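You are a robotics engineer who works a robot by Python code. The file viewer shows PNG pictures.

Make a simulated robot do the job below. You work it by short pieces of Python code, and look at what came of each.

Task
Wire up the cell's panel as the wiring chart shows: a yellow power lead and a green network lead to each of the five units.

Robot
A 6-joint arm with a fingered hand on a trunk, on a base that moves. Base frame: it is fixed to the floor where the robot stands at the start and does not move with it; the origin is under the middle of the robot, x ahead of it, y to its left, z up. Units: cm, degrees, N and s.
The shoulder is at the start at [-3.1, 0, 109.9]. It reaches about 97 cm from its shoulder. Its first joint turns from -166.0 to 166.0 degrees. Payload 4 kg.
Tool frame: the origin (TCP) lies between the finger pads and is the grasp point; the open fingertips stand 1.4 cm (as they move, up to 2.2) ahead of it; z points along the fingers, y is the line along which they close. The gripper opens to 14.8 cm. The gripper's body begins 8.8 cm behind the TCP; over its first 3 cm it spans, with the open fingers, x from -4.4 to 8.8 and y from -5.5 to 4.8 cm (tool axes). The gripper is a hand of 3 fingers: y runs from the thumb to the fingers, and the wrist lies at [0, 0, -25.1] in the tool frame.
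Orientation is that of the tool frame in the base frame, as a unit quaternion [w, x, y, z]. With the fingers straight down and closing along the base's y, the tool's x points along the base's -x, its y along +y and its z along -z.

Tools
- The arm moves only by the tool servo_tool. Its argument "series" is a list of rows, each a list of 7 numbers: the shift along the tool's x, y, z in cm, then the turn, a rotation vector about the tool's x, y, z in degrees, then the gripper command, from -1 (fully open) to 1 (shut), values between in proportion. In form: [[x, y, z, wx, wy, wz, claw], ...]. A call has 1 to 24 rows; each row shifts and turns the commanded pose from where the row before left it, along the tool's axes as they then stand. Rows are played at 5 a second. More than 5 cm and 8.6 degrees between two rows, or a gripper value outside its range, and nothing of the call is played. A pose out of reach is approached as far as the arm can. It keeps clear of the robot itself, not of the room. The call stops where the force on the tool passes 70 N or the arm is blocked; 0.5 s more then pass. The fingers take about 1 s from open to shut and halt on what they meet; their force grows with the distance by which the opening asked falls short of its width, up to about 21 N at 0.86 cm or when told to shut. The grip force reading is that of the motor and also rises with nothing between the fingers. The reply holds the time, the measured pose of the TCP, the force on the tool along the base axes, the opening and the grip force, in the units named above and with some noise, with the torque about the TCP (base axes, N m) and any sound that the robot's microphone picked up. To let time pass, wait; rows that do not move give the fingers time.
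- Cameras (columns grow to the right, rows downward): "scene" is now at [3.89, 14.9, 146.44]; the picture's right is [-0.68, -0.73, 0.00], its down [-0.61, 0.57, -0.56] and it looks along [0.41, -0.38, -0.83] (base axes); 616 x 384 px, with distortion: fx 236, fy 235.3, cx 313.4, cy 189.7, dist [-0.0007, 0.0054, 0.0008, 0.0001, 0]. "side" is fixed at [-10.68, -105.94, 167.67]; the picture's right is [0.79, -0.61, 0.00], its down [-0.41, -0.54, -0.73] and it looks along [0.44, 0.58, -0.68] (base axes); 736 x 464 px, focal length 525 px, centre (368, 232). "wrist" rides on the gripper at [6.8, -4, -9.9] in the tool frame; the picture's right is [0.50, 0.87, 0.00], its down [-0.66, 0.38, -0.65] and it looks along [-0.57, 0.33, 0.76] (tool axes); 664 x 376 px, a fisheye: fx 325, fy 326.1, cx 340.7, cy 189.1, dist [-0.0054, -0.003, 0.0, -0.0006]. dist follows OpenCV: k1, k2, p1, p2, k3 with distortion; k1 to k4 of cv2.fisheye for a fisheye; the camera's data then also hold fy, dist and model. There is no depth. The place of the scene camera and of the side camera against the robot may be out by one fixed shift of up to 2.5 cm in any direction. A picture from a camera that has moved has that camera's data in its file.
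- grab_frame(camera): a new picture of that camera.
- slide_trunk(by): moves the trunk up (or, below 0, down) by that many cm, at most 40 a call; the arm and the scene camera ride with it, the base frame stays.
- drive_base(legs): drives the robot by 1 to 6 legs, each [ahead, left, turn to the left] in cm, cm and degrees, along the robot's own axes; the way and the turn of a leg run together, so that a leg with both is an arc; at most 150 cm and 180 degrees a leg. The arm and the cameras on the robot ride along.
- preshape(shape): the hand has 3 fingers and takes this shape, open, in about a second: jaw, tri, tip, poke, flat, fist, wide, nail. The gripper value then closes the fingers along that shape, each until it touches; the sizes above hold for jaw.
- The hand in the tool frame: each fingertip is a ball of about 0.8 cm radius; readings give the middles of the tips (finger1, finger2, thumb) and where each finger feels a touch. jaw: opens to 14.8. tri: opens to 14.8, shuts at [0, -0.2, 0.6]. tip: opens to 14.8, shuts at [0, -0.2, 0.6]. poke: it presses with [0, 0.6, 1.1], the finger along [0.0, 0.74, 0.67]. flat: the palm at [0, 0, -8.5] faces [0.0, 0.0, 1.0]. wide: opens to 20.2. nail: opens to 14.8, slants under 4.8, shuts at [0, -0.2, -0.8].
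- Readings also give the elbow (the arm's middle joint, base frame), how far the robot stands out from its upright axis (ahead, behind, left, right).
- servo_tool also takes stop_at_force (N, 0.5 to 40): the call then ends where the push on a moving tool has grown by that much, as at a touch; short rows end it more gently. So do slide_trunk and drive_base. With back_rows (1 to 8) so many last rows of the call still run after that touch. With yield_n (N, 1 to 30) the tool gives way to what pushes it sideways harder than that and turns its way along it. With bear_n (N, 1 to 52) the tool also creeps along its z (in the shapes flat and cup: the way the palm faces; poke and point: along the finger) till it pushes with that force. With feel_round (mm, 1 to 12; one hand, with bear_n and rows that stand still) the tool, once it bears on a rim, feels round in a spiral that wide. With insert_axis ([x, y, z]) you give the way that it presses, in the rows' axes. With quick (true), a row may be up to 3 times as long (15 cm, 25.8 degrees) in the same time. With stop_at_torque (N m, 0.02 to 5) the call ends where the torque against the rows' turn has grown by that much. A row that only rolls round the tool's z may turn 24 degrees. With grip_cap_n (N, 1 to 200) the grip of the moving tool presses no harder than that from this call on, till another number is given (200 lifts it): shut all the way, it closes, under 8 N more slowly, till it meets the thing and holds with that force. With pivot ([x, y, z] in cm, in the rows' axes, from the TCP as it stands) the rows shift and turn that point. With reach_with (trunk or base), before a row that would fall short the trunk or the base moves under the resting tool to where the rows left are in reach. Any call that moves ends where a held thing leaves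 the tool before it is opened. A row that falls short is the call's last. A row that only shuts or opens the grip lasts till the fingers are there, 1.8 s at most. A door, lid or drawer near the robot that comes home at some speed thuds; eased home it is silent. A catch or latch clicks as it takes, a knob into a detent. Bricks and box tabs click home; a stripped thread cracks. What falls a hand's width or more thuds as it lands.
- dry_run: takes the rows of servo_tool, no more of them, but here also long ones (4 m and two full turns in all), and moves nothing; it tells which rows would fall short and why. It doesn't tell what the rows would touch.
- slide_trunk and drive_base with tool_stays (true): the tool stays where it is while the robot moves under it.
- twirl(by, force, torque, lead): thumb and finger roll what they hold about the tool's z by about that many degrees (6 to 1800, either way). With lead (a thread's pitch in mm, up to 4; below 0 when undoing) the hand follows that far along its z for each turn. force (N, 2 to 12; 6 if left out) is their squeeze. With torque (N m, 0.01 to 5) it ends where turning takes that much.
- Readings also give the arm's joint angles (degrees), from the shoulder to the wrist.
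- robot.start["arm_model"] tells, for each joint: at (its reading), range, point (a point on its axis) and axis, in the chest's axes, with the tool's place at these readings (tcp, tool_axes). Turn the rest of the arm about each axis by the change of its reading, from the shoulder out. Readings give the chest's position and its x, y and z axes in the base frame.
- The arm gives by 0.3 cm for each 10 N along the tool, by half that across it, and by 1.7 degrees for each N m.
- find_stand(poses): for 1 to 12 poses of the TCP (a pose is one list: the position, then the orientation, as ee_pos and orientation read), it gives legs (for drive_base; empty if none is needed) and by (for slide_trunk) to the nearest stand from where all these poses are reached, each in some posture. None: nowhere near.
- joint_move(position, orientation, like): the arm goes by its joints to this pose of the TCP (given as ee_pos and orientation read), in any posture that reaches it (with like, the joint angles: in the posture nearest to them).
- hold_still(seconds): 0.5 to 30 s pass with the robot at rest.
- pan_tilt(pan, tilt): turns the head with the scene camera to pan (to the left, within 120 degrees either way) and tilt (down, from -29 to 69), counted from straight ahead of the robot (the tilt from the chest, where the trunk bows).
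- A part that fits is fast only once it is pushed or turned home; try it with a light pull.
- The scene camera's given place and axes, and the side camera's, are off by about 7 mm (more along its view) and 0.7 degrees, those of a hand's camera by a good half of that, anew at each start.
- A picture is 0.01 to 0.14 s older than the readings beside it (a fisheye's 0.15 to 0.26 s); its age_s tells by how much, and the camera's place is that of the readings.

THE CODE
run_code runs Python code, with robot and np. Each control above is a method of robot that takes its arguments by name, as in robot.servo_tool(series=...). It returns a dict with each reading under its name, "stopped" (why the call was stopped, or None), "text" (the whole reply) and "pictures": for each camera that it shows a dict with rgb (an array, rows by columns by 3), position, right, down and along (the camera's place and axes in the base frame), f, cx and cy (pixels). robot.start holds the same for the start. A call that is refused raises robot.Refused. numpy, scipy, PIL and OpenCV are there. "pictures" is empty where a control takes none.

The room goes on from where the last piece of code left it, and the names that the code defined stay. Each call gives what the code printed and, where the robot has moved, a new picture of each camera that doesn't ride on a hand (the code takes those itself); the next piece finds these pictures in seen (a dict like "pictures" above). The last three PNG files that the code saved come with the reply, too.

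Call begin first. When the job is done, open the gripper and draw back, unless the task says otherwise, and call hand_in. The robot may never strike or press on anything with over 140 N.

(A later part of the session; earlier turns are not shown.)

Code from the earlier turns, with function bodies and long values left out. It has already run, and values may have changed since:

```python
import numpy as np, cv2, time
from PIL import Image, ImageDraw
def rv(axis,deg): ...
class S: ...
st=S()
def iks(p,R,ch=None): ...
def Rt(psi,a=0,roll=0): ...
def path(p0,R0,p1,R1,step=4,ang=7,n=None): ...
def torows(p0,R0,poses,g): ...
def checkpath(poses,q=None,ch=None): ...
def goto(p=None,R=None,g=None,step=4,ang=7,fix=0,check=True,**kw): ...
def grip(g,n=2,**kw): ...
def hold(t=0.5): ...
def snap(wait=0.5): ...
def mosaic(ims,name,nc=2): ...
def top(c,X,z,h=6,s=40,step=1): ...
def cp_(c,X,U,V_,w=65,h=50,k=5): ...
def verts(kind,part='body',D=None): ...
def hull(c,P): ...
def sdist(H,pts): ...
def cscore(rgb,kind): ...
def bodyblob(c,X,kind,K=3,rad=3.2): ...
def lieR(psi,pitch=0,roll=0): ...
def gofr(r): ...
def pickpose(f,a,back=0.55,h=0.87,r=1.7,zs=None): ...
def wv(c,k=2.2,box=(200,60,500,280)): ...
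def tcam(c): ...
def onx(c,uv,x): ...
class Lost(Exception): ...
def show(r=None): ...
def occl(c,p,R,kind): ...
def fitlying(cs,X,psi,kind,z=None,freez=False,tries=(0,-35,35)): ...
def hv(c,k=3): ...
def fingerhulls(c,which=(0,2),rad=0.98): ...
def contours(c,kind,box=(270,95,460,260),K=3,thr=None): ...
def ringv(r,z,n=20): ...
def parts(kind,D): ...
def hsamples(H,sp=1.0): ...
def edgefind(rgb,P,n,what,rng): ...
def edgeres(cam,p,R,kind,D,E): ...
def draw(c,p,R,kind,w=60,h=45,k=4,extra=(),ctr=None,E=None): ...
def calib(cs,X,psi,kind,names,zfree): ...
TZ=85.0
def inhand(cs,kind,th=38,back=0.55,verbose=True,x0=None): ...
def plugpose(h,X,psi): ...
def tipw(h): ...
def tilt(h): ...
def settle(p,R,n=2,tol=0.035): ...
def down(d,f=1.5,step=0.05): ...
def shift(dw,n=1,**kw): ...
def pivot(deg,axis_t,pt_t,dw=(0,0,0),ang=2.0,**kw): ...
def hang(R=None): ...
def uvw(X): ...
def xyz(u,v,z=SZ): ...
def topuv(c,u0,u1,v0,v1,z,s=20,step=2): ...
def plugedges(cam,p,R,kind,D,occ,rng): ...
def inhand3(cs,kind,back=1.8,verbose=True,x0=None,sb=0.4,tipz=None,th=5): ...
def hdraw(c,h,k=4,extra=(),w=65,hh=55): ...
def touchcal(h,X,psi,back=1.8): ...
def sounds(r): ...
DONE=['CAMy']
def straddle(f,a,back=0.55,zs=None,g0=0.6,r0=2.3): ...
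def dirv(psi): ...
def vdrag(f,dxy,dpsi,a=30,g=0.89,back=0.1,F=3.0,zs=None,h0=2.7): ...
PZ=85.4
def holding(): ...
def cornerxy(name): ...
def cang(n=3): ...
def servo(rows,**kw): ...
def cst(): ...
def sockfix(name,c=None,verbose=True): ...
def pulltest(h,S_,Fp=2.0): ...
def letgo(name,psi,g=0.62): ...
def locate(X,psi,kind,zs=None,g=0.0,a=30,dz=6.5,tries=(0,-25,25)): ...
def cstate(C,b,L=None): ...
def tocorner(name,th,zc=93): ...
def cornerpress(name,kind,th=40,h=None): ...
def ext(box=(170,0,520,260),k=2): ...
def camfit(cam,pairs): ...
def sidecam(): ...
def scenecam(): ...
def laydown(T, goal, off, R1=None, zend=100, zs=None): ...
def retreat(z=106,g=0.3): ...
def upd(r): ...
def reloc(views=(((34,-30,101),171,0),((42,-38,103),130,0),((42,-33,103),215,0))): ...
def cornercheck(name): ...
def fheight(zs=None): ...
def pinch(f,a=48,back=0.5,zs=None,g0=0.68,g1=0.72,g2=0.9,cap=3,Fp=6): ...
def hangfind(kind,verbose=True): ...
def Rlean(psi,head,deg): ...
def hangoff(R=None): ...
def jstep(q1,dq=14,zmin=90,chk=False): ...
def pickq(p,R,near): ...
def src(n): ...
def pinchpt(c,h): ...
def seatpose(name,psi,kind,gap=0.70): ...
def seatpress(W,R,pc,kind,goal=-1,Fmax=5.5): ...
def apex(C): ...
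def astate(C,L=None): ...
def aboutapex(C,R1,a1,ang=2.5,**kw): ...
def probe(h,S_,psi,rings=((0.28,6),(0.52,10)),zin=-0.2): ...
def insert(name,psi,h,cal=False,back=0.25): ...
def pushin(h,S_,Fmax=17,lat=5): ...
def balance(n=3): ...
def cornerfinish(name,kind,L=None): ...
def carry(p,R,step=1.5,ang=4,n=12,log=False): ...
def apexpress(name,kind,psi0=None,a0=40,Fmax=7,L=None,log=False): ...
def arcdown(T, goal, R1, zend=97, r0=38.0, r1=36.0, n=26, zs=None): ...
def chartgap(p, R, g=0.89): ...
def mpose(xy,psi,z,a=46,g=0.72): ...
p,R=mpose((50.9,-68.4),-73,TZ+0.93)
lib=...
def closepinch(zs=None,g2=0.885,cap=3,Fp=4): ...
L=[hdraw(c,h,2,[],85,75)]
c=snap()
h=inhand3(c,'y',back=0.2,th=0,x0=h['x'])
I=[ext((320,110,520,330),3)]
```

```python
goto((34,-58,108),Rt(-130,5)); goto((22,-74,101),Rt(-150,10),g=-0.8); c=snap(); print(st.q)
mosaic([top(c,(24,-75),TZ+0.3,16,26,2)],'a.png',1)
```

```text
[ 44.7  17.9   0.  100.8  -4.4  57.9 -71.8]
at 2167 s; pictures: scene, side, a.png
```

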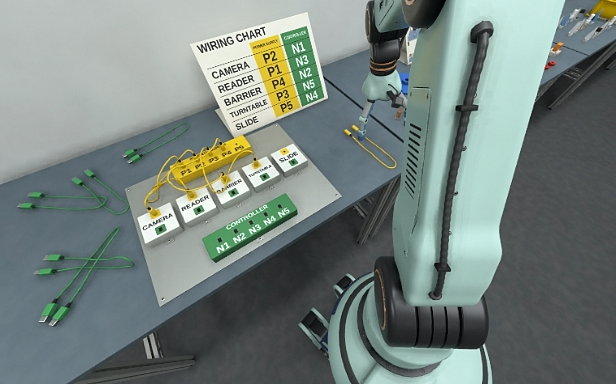

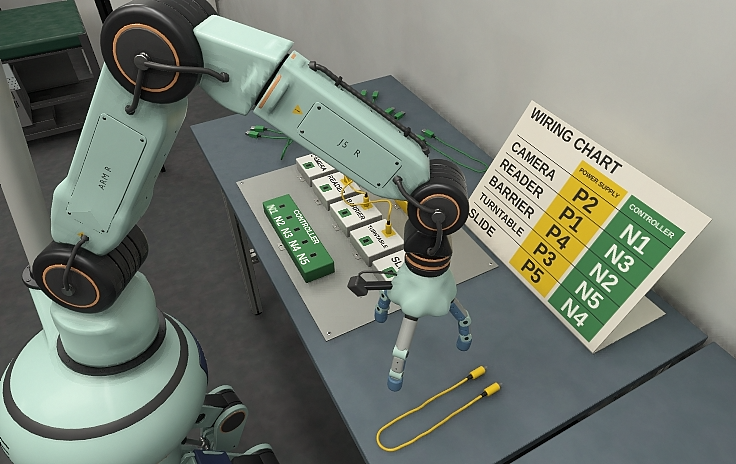

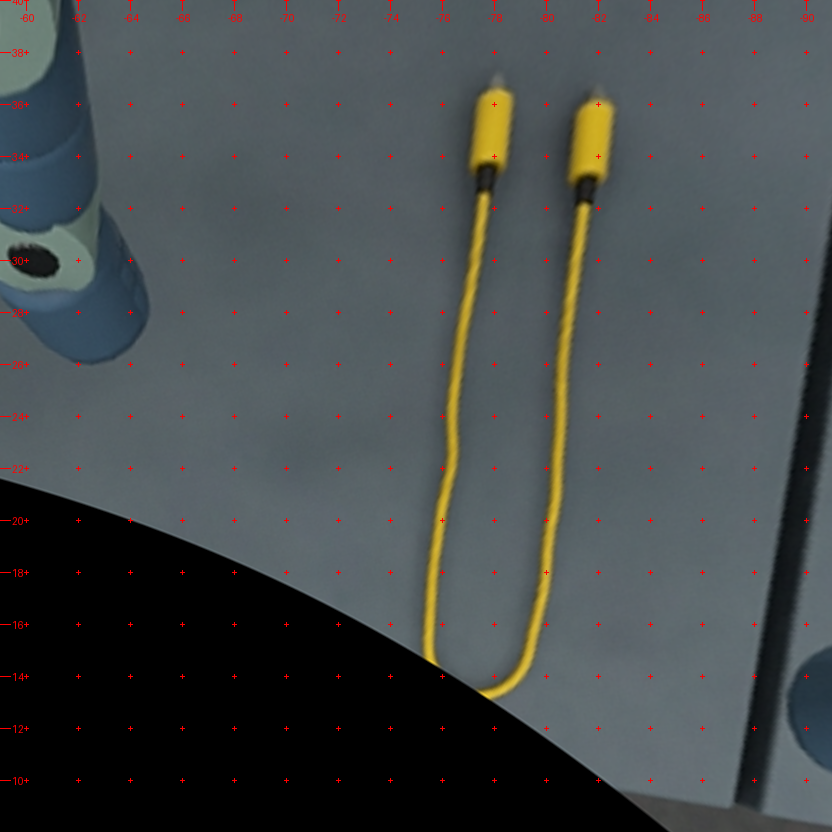

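```python
R=Rt(-150,0); goto((16.4,-78.2,92),R,g=0.98); goto((16.4,-78.2,TZ+2.1),R,step=1.5); down(1.2,1.5,0.08); z0=st.p[2]+0.06; print(st.p)
O=np.array([36.5,-77.5]); ps=[]
for k in range(1,31):
    t=np.radians(182-56*k/30); ps.append((np.r_[O+20.1*np.array([np.cos(t),np.sin(t)]),z0],R))
print(checkpath(ps)); servo(torows(st.p,st.R,ps,st.g),stop_at_force=6); print(st.p); shift([0,0,5],3)
goto((34,-72,99),Rt(-100,15),g=-0.8); c=snap(); mosaic([top(c,(32,-72),TZ+0.5,14,30,2)],'a.png',1)
```

```text
[ 16.47 -78.26  86.85]
(np.float64(23.997130492410975), np.float64(1.2888366112146485), array([ 33.24,  22.58,   0.  , 121.22,  10.05,  29.28, -71.91]))
[ 24.67 -61.29  86.9 ]
at 2183 s; pictures: scene, side, a.png
```

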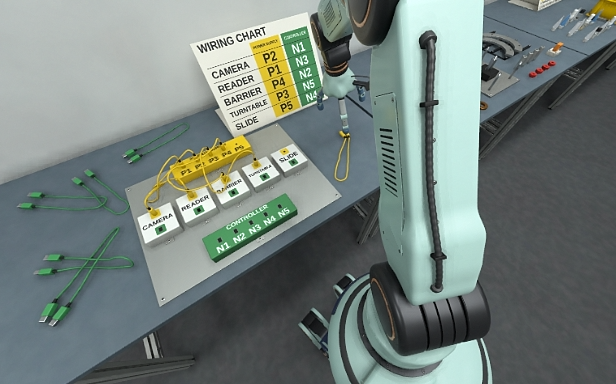

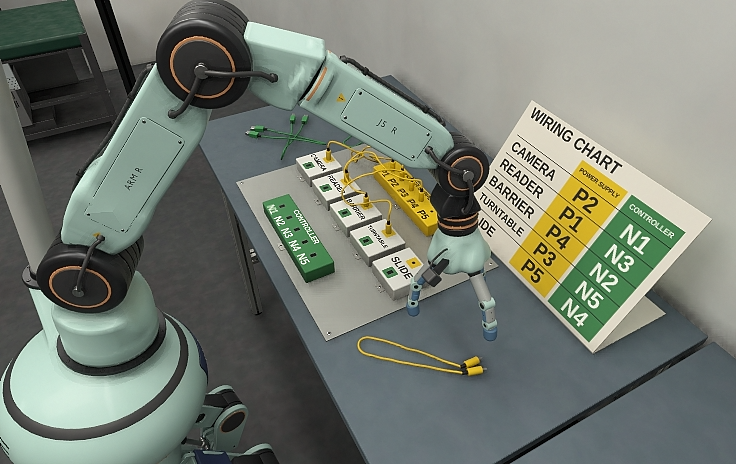

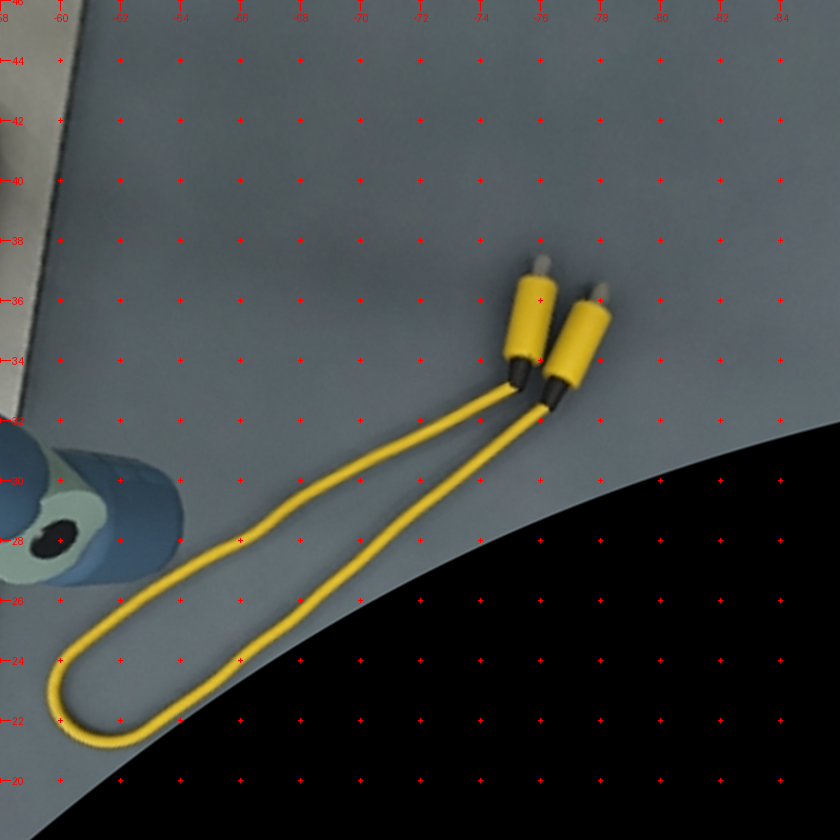

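```python
f=dict(p=np.array([35.3,-75.65,TZ+0.65]),psi=170,kind='y')
goto((35,-74,97),Rt(-150,10),g=0.6); goto((35.3,-75.6,92),Rt(170,24)); print(st.q,chartgap(st.p,st.R,0.6))
L=vdrag(f,(2.6,1.6),-55,a=24,back=0.0); goto((36,-73,95),Rt(180,10),g=0.3); goto((36,-73,94),Rt(-100,25),g=-0.5); c=snap()
mosaic([top(c,(34,-72),TZ+0.5,9,45,1)],'a.png',1); mosaic(L,'b.png',2)
```

```text
[ 35.3  54.5   0.   50.5  -5.4  89.9 -25.2] 16.194451200468
p [ 35.04 -75.62  87.56] F [0.83, 0.62, 3.42] w 0.82 gf 0.0 tips [[1.07, 0.61, 0.62], [-0.99, 0.6, 0.58], [0.04, -1.22, 0.65]] {'touch': [None, [-1.61, 0.73, 1.14], None]} 
finger height 1.77
p [ 37.82 -73.81  87.53] F [-0.26, 0.14, 0.16] w 0.81 gf 0.1 tips [[1.07, 0.61, 0.62], [-1.09, 0.66, 0.53], [0.04, -1.22, 0.65]] {}
at 2208 s; pictures: scene, side, a.png, b.png
```

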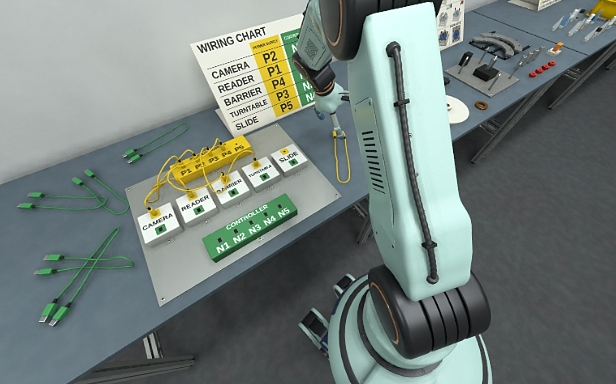

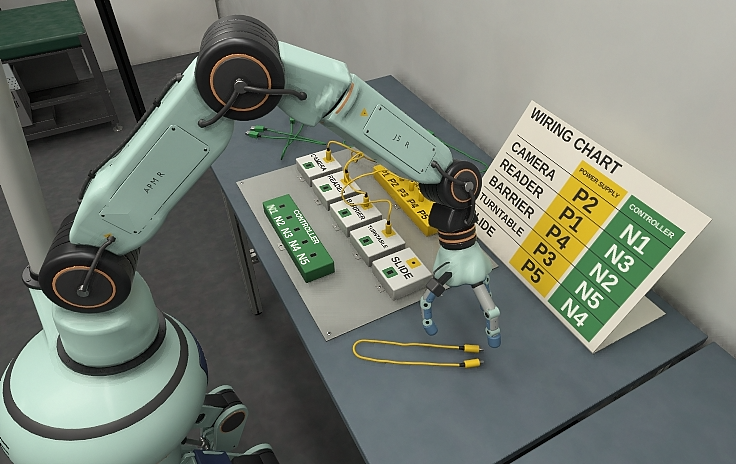

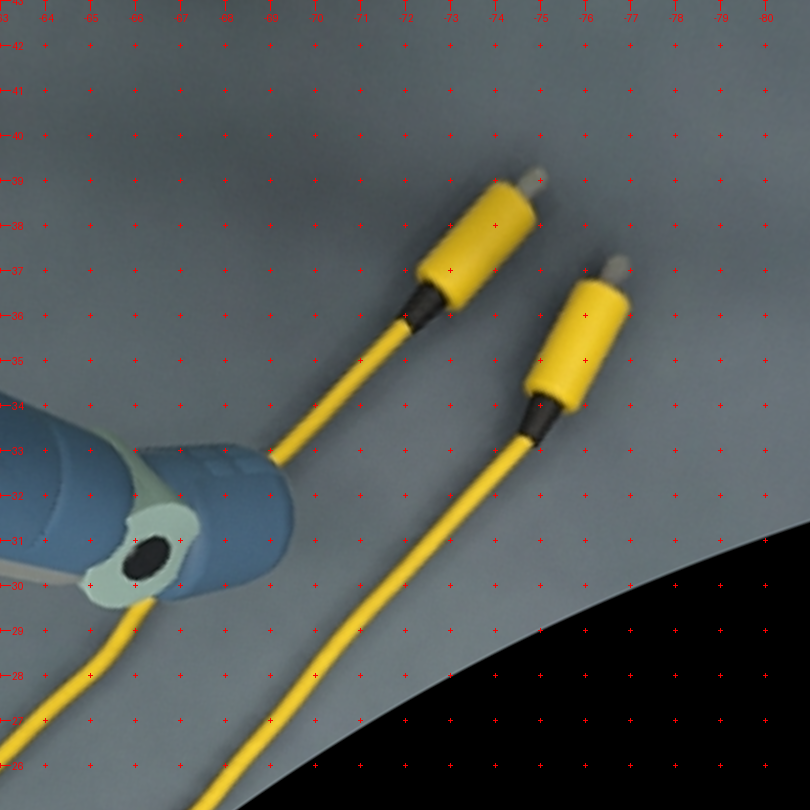

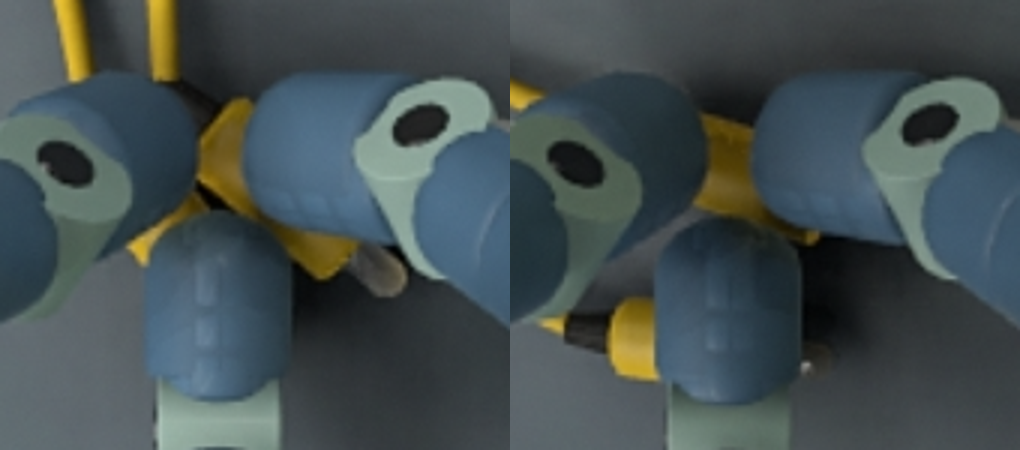

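```python
f=fitlying(c,(37.5,-73.5),-41,'y',tries=(0,)); print(f['x'],f['err'])
for ps_ in(-44,-47,-50,-53):
    f2=dict(f); f2['psi']=ps_; p,R=pickpose(f2,43,0.1,r=1.9); q=checkpath(path(st.p,st.R,p+[0,0,3],R,1,2)); q1=checkpath(path(p+[0,0,3],R,p,R,.5,2),q[2]); print(ps_,q[:2],q1)
    if min(q[0],q1[0])>4 and max(q[1],q1[1])<30: break
goto(p+[0,0,3],R,g=0.7,step=1,ang=2)
c=pinch(f2,43,back=0.1,g0=0.7,g1=0.72); h=inhand(c,'y',46,back=0.1); L=[hdraw(c,h,2,[],85,75)]; st.th=46
carry(st.p+[0,0,4],st.R,0.7,3,3,'y'); mosaic(L+[hv(snap(),2)],'a.png',2); print(st.q)
```

```text
[ 37.44 -73.55 -41.93  85.65   0.     0.  ] 0.15847073360317587
-44 (np.float64(-3.05486341001847), np.float64(8.667035375719095)) (np.float64(-4.517775063738782), np.float64(0.7040964866262094), array([  32.7 ,   32.42,    0.  ,  119.26, -168.52,   21.49,    0.96]))
-47 (np.float64(6.727856355560334), np.float64(8.287315440800754)) (np.float64(3.6502786670702108), np.float64(0.7060855271713331), array([  31.56,   32.47,    0.  ,  118.87, -160.35,   21.36,   -3.74]))
-50 (np.float64(16.40961013031199), np.float64(7.667783106305862)) (np.float64(11.87959974441273), np.float64(0.9998000768596711), array([  30.45,   32.58,    0.  ,  118.36, -152.12,   21.42,   -8.54]))
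touch dz 0.12 3 [[1.27, 1.3, 1.43], None, None]
pressed 1 height 0.93 [-0.29, 0.58, 4.44] [[1.36, 1.38, 1.41], [-1.23, 1.25, 1.58], None]
closed, height 0.97
p [ 37.53 -73.75  86.78] F [0.14, 0.1, 0.46] w 1.89 gf 2.7 tips [[1.38, 0.67, 0.53], [-1.2, 0.63, 0.47], [-0.03, -1.51, 0.46]] {'touch': [[0.73, 0.89, 0.58], [-0.56, 0.72, 0.57], None]} 
contact angle 13.69053897400827
p [ 37.55 -73.69  88.36] F [-0.03, -0.05, 0.15] w 1.87 gf 3.5 tips [[1.33, 0.7, 0.56], [-1.2, 0.63, 0.47], [-0.03, -1.51, 0.46]] {'touch': [[0.71, 0.93, 0.61], [-0.68, 0.68, 0.55], None]} 
inhand tip [-0.08 -0.95  2.15] ang [52.6 -3.6  0. ] fing [ 0.   -0.32 -0.03] n [88, 29, 11] err 0.17
 at [ 37.5 -73.7  90.3] th 56 yaw -2 off 0.33 back 0.02 w 1.87 gf 3.5
 at [ 37.6 -73.7  92.3] th 58 yaw -4 off 0.45 back 0.07 w 1.87 gf 3.1
[  31.    25.3    0.   118.7 -141.5   15.2  -20. ]
at 2252 s; pictures: scene, side, a.png
```

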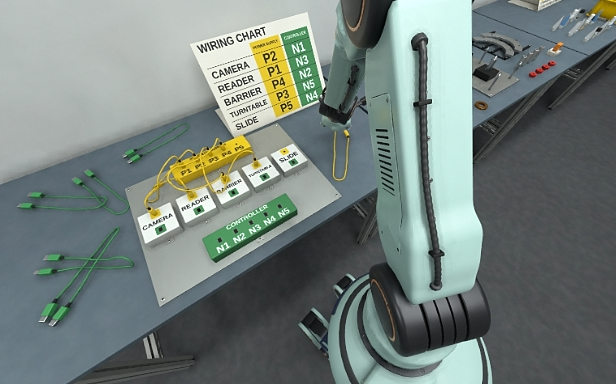

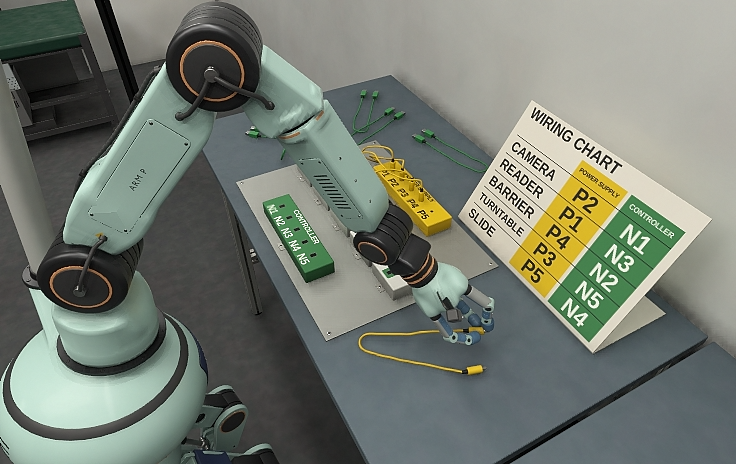

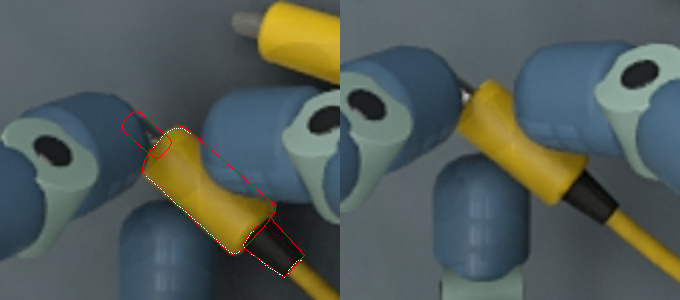

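```python
try: h=apexpress('SLI_BR','y',-50,a0=47,L=L,log='y')
finally: Image.fromarray(np.asarray(ext((300,130,600,400),3))).save('b.png')
```

```text
p [ 38.6  -70.01  92.39] F [-0.35, 0.02, 0.36] w 0.93 gf 0.0 tips [[0.97, 0.66, 0.45], [-1.04, 0.57, 0.49], [-0.06, -1.31, 0.69]] {} 
Traceback (most recent call last):
  File "code160", line 1, in <module>
    try: h=apexpress('SLI_BR','y',-50,a0=47,L=L,log='y')
           ~~~~~~~~~^^^^^^^^^^^^^^^^^^^^^^^^^^^^^^^^^^^^
Lost: nothing felt in the hand
at 2256 s; pictures: scene, side, a.png, b.png
```

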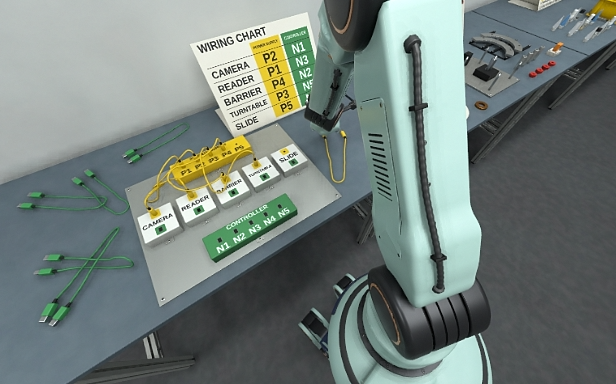

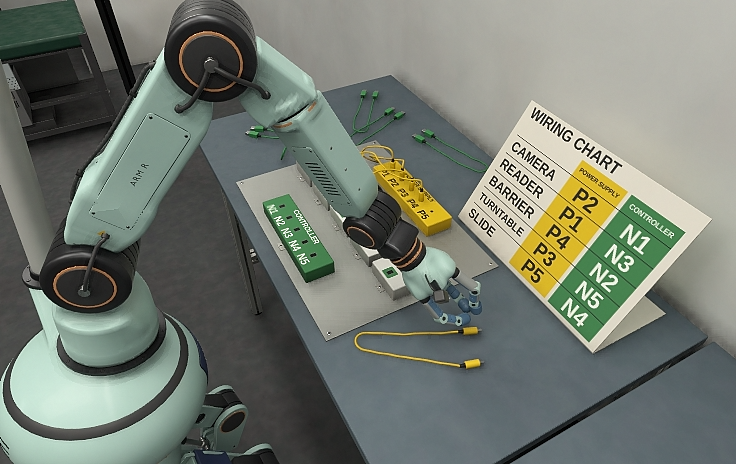

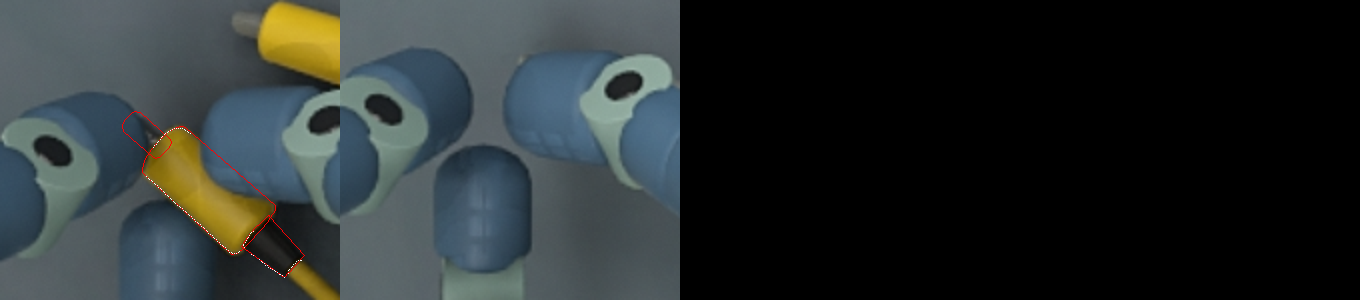

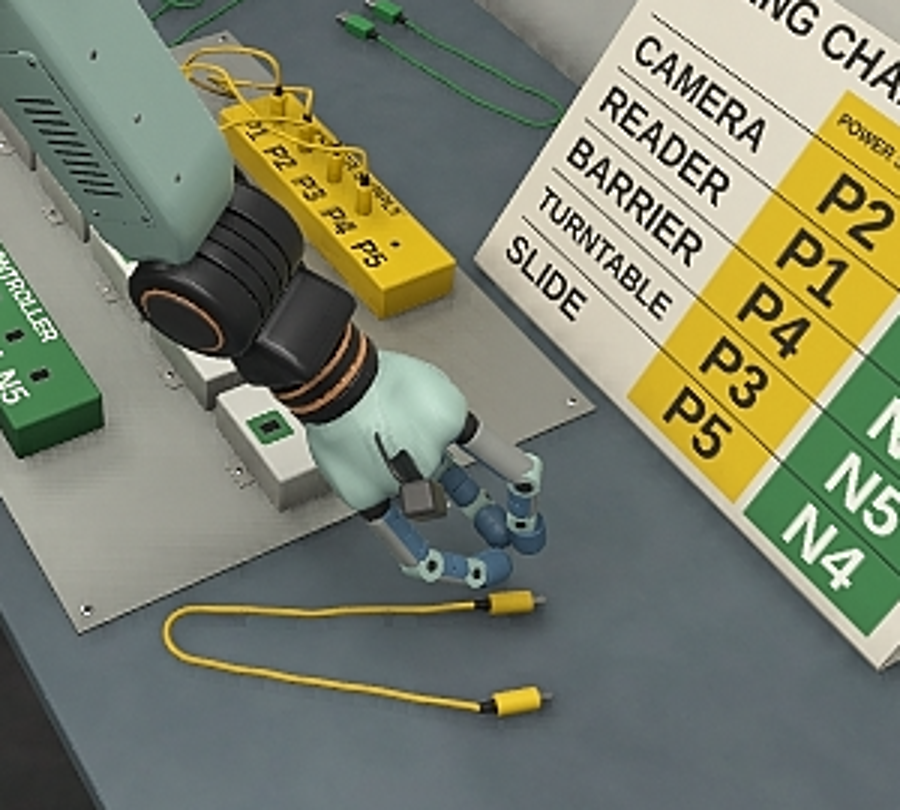

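```python
lib=r'''
def closepinch(zs=None,g2=0.885,cap=3,Fp=7.5):
    hold()
    for k in range(10):
        if st.r['mean force'][2]>Fp: break
        shift([0,0,-0.1]); hold()
    print('pressed',k,'height %.2f'%fheight(zs),st.r['mean force'])
    v=st.R.T@np.array([0,0,-0.06]); g=st.g
    servo([[float(x) for x in v]+[0,0,0,g+(g2-g)*(i+1)/3] for i in range(3)],grip_cap_n=cap); hold(); print('closed, height %.2f'%fheight(zs)); show()
    shift([0,0,0.7],4); hold(); shift([0,0,0.8],4); c=snap(); show(); return c
def pinch(f,a=46,back=0.1,zs=None,g0=0.7,g2=0.885,cap=3,Fp=7.5):
    dz=straddle(f,a,back,zs,g0,0.78+3.75*(1-g0))
    if abs(dz)>0.35: raise Exception('odd touch height')
    return closepinch(zs,g2,cap,Fp)
def feas(f,a,psis,back=0.1):
    for ps_ in psis:
        f2=dict(f); f2['psi']=ps_; p,R=pickpose(f2,a,back,r=1.9); q=checkpath(path(st.p,st.R,p+[0,0,3],R,1,2)); q1=checkpath(path(p+[0,0,3],R,p,R,.5,2),q[2]); print(ps_,np.round(q[:2]),np.round(q1[:2]),np.round(q1[2]))
        if min(q[0],q1[0])>3 and max(q[1],q1[1])<30: return f2,p,R
    raise Exception('no feasible heading')
'''
open('lib45.py','w').write(lib); exec(lib)
goto((38.5,-70.5,92.5),Rt(-50,36),g=-0.3,ang=3); c=snap(); f=fitlying(c,(39.3,-70.5),-36,'y',tries=(0,)); print(f['x'],f['err'],f['e90'])
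f2,p,R=feas(f,44,(-42,-44,-46,-48,-50)); goto(p+[0,0,3],R,g=0.7,step=1,ang=2)
c=pinch(f2,44); h=inhand(c,'y',46,back=0.1); L=[hdraw(c,h,2,[],85,75)]; st.th=46; mosaic(L,'a.png',1)
```

```text
[ 39.96 -70.7  -32.22  85.65   0.    -0.  ] 0.3268078635334646 0.5497045508664957
-42 [ 3. 17.] [1. 1.] [  28.   33.    0.  119. -163.   23.   -3.]
-44 [ 9. 16.] [6. 1.] [  28.   33.    0.  118. -158.   23.   -6.]
touch dz -0.01 3 [[1.35, 1.37, 1.44], [-1.29, 1.17, 1.46], None]
pressed 3 height 0.83 [-1.21, 0.97, 9.54]
closed, height 0.92
p [ 40.01 -70.73  86.55] F [0.06, 0.25, 4.35] w 2.14 gf 3.1 tips [[1.39, 0.47, 0.4], [-1.35, 0.48, 0.41], [-0.01, -1.5, 0.41]] {'touch': [[1.25, 1.0, 0.7], [-1.29, 0.98, 0.84], None]} 
p [ 40.02 -70.71  87.89] F [-0.05, 0.09, 0.09] w 2.14 gf 2.7 tips [[1.34, 0.64, 0.34], [-1.27, 0.65, 0.4], [-0.01, -1.5, 0.41]] {'touch': [[0.58, 0.8, 0.35], [-0.62, 0.74, 0.58], None]} 
inhand tip [-0.35 -0.9   2.17] ang [49.  -8.9  0. ] fing [ 0.01 -0.35 -0.14] n [84, 22, 12] err 0.21
at 2288 s; pictures: scene, side, a.png
```

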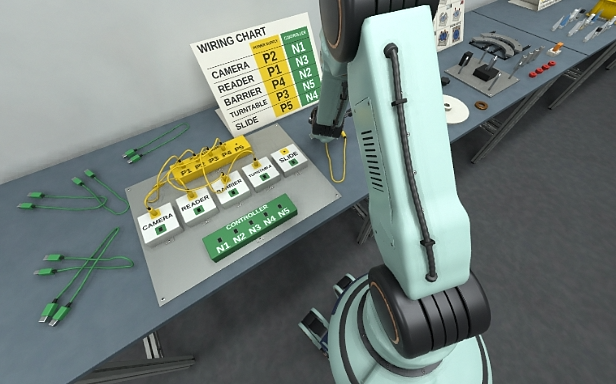

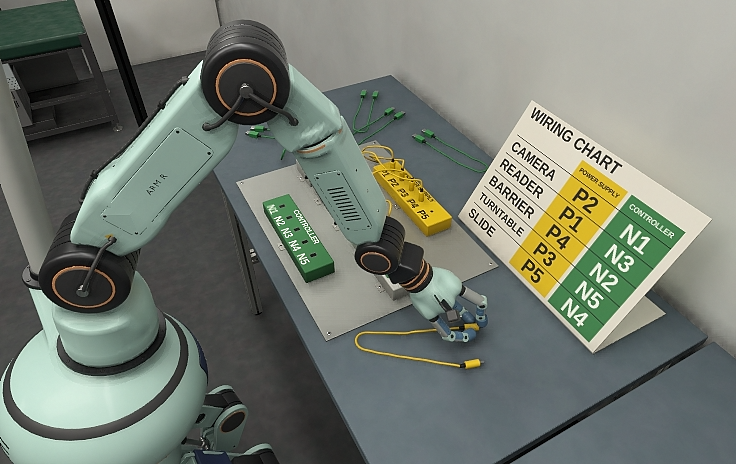

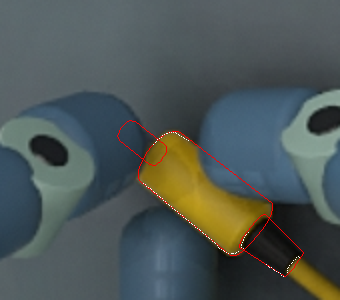

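```python
carry((41,-67.5,90.6),Rt(-50,56),0.7,2,3,'y')
carry((42.5,-62,91.6),Rt(-50,57),0.7,2,4,'y')
try: h=apexpress('SLI_BR','y',-50,a0=55,L=L,log='y')
finally: Image.fromarray(np.asarray(ext((300,130,600,400),3))).save('b.png')
```

```text
at [ 40.4 -69.4  89.1] th 47 yaw -10 off 0.34 back 0.14 w 2.14 gf 3.0
 at [ 40.8 -68.   90.3] th 49 yaw -10 off 0.41 back 0.08 w 2.12 gf 3.4
 at [ 40.9 -67.6  90.6] th 49 yaw -10 off 0.41 back 0.08 w 2.12 gf 3.2
 at [ 41.7 -65.1  91.1] th 51 yaw -10 off 0.41 back 0.07 w 2.12 gf 3.1
 at [ 42.3 -62.6  91.5] th 53 yaw -10 off 0.42 back 0.06 w 2.12 gf 2.6
 at [ 42.6 -62.   91.6] th 52 yaw -11 off 0.42 back 0.06 w 2.12 gf 3.2
p [ 41.91 -58.34  92.33] F [-0.12, 0.22, -0.07] w 1.11 gf 3.1 tips [[0.98, 0.58, 0.53], [-1.21, 0.66, 0.61], [-0.08, -1.26, 0.59]] {} 
Traceback (most recent call last):
  File "code162", line 3, in <module>
    try: h=apexpress('SLI_BR','y',-50,a0=55,L=L,log='y')
           ~~~~~~~~~^^^^^^^^^^^^^^^^^^^^^^^^^^^^^^^^^^^^
Lost: nothing felt in the hand
at 2312 s; pictures: scene, side, a.png, b.png
```

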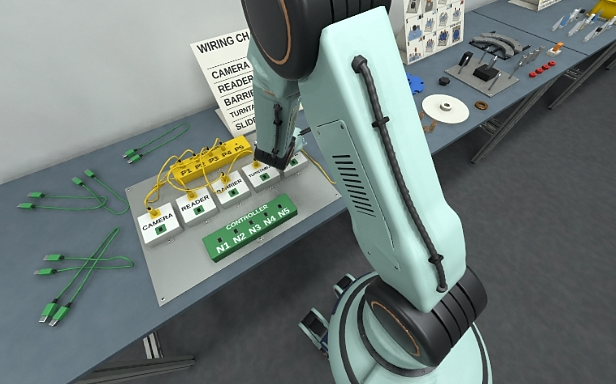

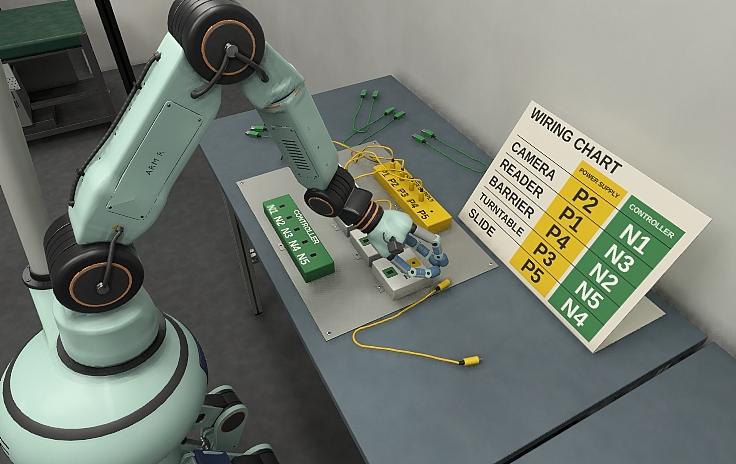

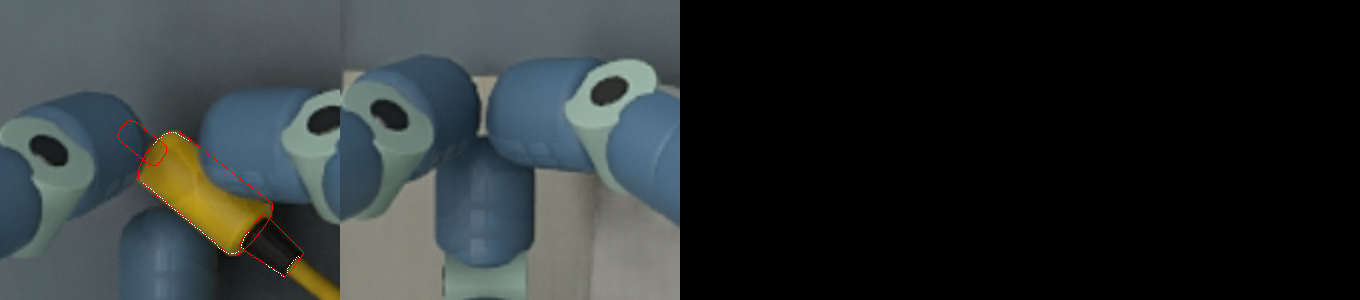

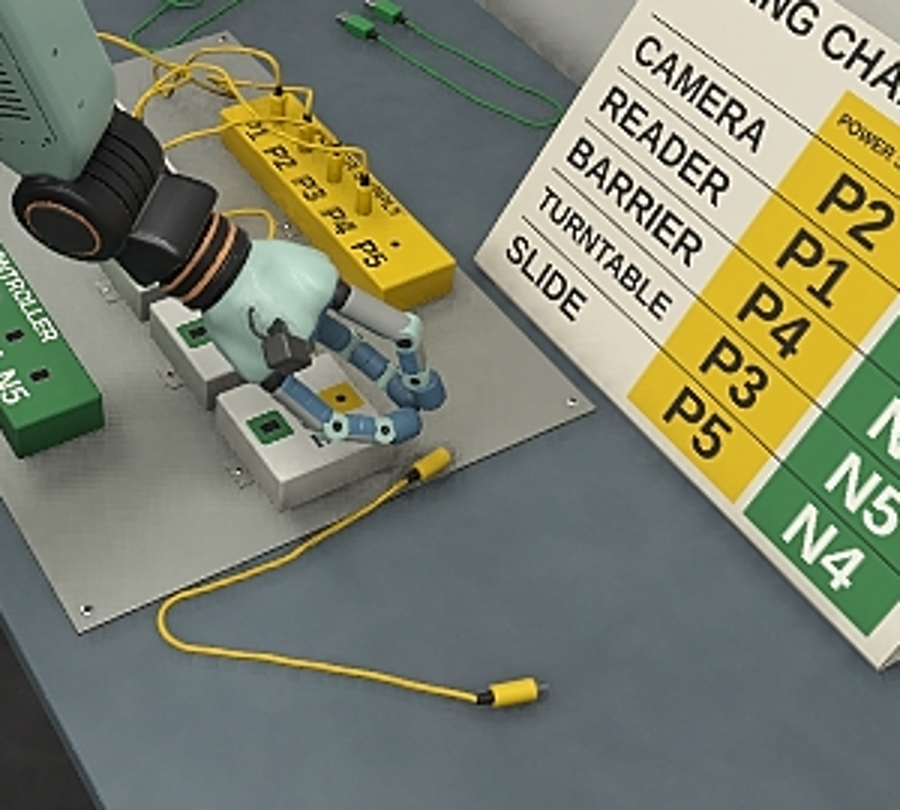

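```python
goto(st.p+[2,-3,3],g=0.72); goto((50,-76,93),Rt(-75,46),ang=4)
for a in (46,54,60,66):
    p,R=mpose((50,-77),-75,TZ+1.6,a=a); goto(p,R,g=0.78,step=1,ang=3); down(1.3,2,0.07); hold()
    for k in range(4):
        if st.r['mean force'][2]>4: break
        shift([0,0,-0.08]); hold()
    T=np.array(st.r['fingertips']); t=st.r.get('touch'); print(a,'height %.2f'%fheight(),st.r['mean force'],[None if x is None else np.round(np.array(x)-T[i],2) for i,x in enumerate(t or [])],np.round(st.q))
    if a==66: Image.fromarray(np.asarray(ext((380,190,580,380),4))).save('b.png')
    shift([0,0,1.2],2)
goto(st.p+[0,0,5],Rt(-75,45))
```

```text
46 height 0.90 [-0.68, 1.04, 4.58] [array([-0.3 ,  0.3 ,  0.87]), array([0.22, 0.53, 0.97]), None] [ 20.  49.   0.  80. -71.  35. -67.]
54 height 0.86 [-0.62, 0.43, 5.12] [array([0.27, 0.67, 0.54]), array([-0.27,  0.74,  0.49]), None] [ 18.  50.   0.  83. -86.  40. -51.]
60 height 0.83 [-0.36, -0.37, 4.79] [array([ 1.35,  1.74, -1.05]), array([-0.33,  0.68,  0.49]), None] [ 17.  52.   0.  84. -95.  45. -42.]
66 height 1.03 [0.01, -0.5, 4.94] [array([ 1.3 ,  1.57, -1.03]), array([-1.58,  1.57, -1.03]), None] [  16.   54.    0.   85. -101.   51.  -35.]
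at 2348 s; pictures: scene, side, b.png
```

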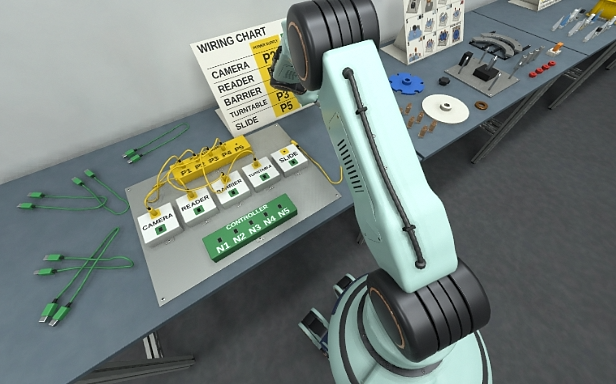

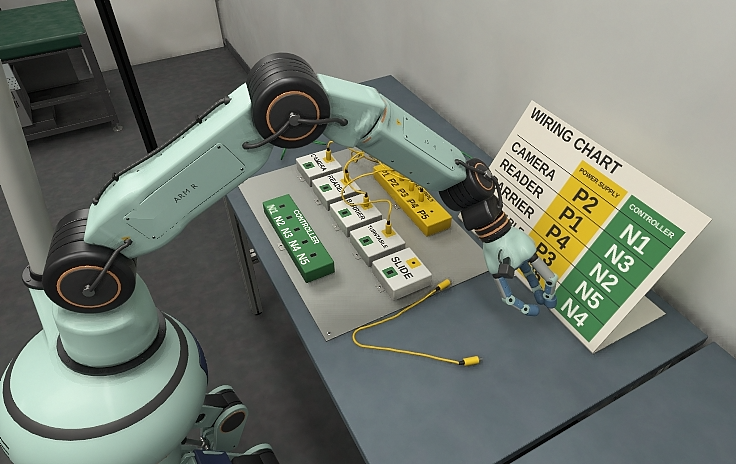

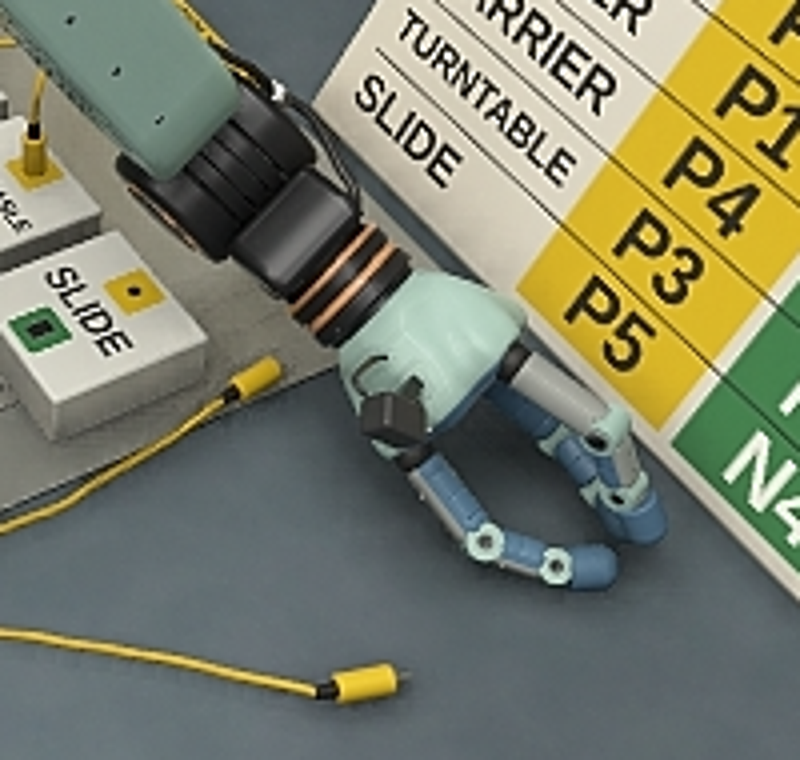

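```python
show(); goto((36,-68,100),Rt(-120,15),g=-0.8); goto((29,-66,100),Rt(-150,10),g=-0.8); c=snap(); print(st.q,DONE)
mosaic([top(c,(31,-66),TZ+0.4,15,28,2)],'a.png',1)
```

```text
p [ 50.02 -76.76  92.99] F [-0.1, -0.2, 0.1] w 1.43 gf 0.0 tips [[1.4, 0.76, 0.6], [-1.45, 0.74, 0.62], [0.05, -1.66, 0.57]] {} 
[ 31.8  19.    0.   99.3  -5.   59.4 -59. ] ['CAMy', 'P2', 'REAy', 'P1', 'P4', 'BARy', 'P3', 'TURy']
at 2352 s; pictures: scene, side, a.png
```

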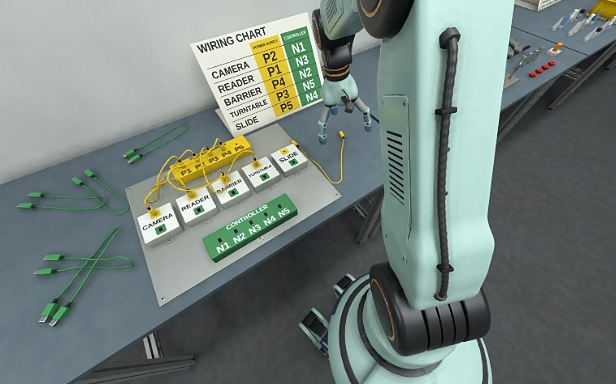

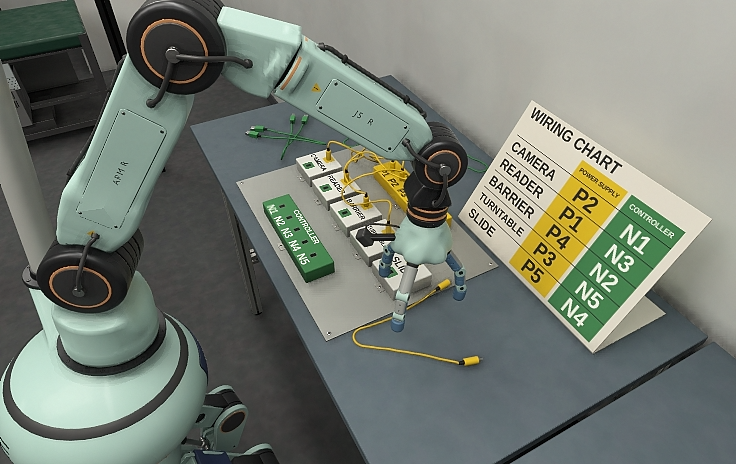

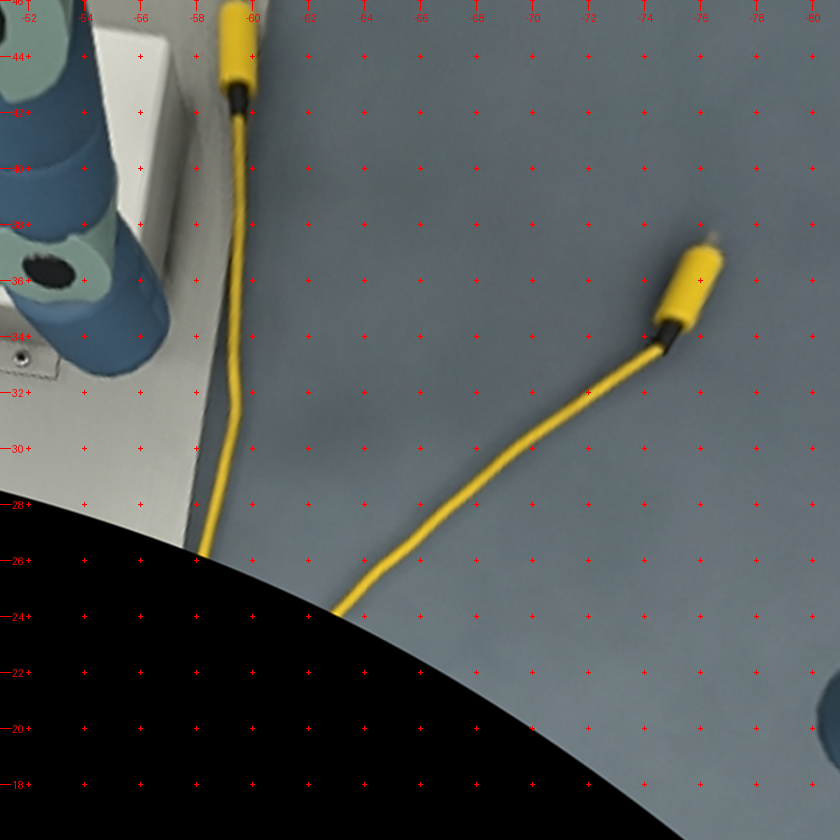

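```python
goto((41,-60,96),Rt(180,20),g=-0.2); goto((43.5,-59.5,92.5),Rt(180,24),g=-0.2); c=snap()
f=fitlying(c,(43.8,-59.5),0,'y',z=PZ+0.65,tries=(0,)); print(f['x'],f['err'],uvw(f['p']))
fr=dict(f); fr['psi']=f['psi']+180; print('gap at end',chartgap(f['p']+[5,0,1.5],Rt(155,23)))
L=vdrag(fr,(4.8,0.2),-24,a=23,back=0.0,zs=PZ)
goto((45,-60,96),Rt(200,10),g=0.3); goto((48,-60,94),Rt(-70,25),g=-0.3); c=snap(); print(chartgap(st.p,st.R,-0.3))
mosaic([top(c,(47,-60),PZ+0.6,8,50,1)],'a.png',1); mosaic(L,'b.png',2)
```

```text
[ 43.61 -59.52   0.23  86.05   0.    -0.  ] 0.27628251255797687 [ 52.38 -51.97  86.05]
gap at end 5.618674084535147
p [ 43.35 -59.41  87.52] F [0.18, -0.09, 2.79] w 0.7 gf 0.1 tips [[1.01, 0.54, 0.64], [-1.14, 0.56, 0.56], [-0.03, -1.18, 0.58]] {'touch': [[0.53, 0.78, 0.98], [-0.6, 0.65, 0.98], None]} 
finger height 1.30
p [ 48.23 -59.1   87.6 ] F [0.11, 0.04, 2.68] w 0.74 gf 0.0 tips [[1.14, 0.57, 0.63], [-1.09, 0.67, 0.55], [-0.03, -1.18, 0.58]] {'touch': [[0.49, 0.78, 0.9], [-0.55, 0.74, 0.95], None]} 
8.905974348246163
at 2378 s; pictures: scene, side, a.png, b.png
```

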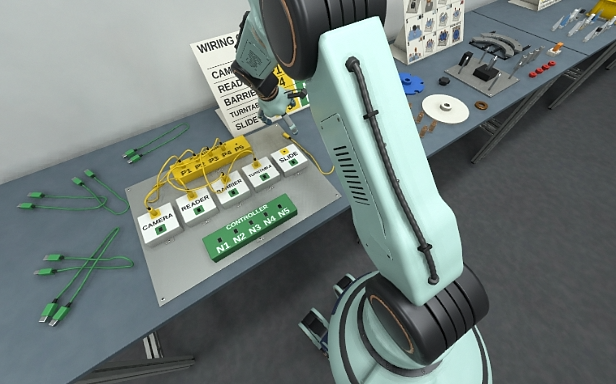

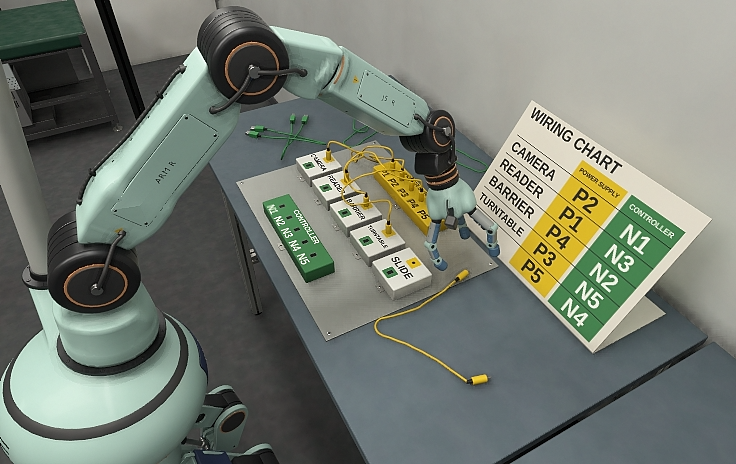

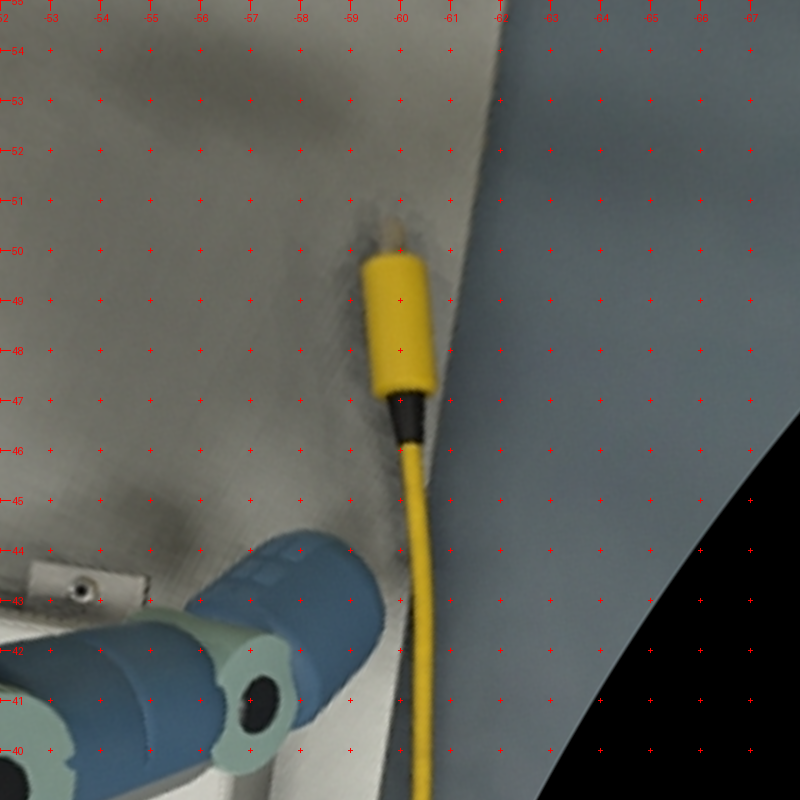

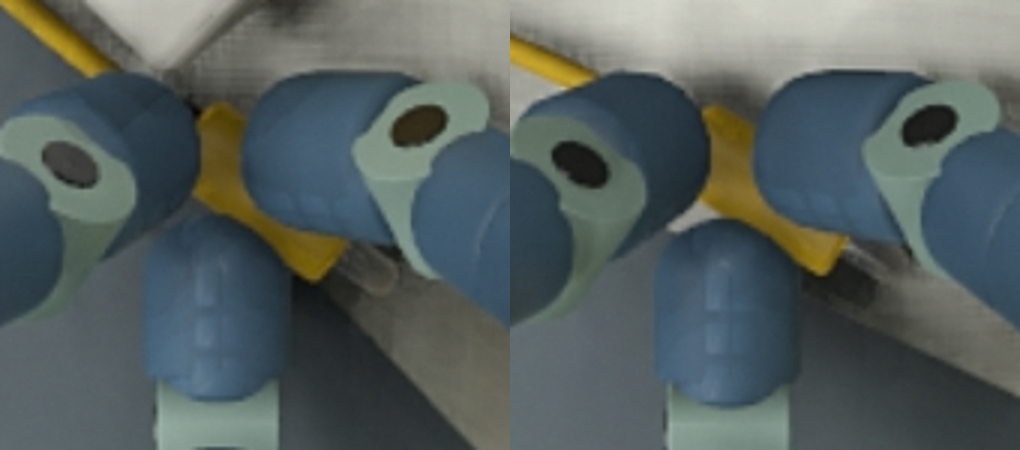

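```python
f=fitlying(c,(48.5,-60),4,'y',z=PZ+0.65,tries=(0,)); print(f['x'],f['err'],uvw(f['p']))
def rollpose(m,psi,a,rho,g):
    R=rv(dirv(psi),rho)@Rt(psi,a); r=0.78+3.75*(1-g); return np.array(m,float)-R@np.array([0,r/2,0.6]),R
ps_=0; u_,v_,_=uvw(f['p']); M0=xyz(u_-0.1,v_-0.17); M0[2]=PZ+0.76
p,R=rollpose(M0,ps_,42,8,0.69); print([np.round(q) for q in iks(p,R)],[np.round(q) for q in iks(p+[0,0,5],R)])
qa=pickq(p+[0,0,5],R,np.array([25,30,0,105,-70,-18,-125])); print(qa,st.q)
grip(0.69,2); jstep(qa,zmin=90); print(st.q,checkpath(path(st.p,st.R,p,R,.5,2)))
goto(p+[0,0,2.5],R,step=1); c=snap(); mosaic([top(c,f['p'],PZ+0.6,4,60,1)],'a.png',1); Image.fromarray(np.asarray(ext((330,170,530,350),4))).save('b.png')
```

```text
[ 48.39 -59.99   5.06  86.05   0.    -0.  ] 0.3242016386203104 [ 57.17 -51.68  86.05]
[array([ 30.,  37.,   0., 107., 104.,  29.,  58.]), array([  30.,   37.,    0.,  107.,  -76.,  -29., -122.])] [array([ 30.,  31.,   0., 107.,  94.,  29.,  70.]), array([  30.,   31.,    0.,  107.,  -86.,  -29., -110.])]
[  30.16   30.6     0.    107.11  -85.93  -28.82 -110.44] [  12.1   31.8    0.    89.2  -30.    40.6 -100.3]
[  30.1   30.5    0.   107.2  -85.6  -28.8 -110.7] (np.float64(39.792591415004125), np.float64(1.0879081664907773), array([  29.7 ,   36.6 ,    0.  ,  106.76,  -75.5 ,  -29.46, -121.97]))
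at 2386 s; pictures: scene, side, a.png, b.png
```

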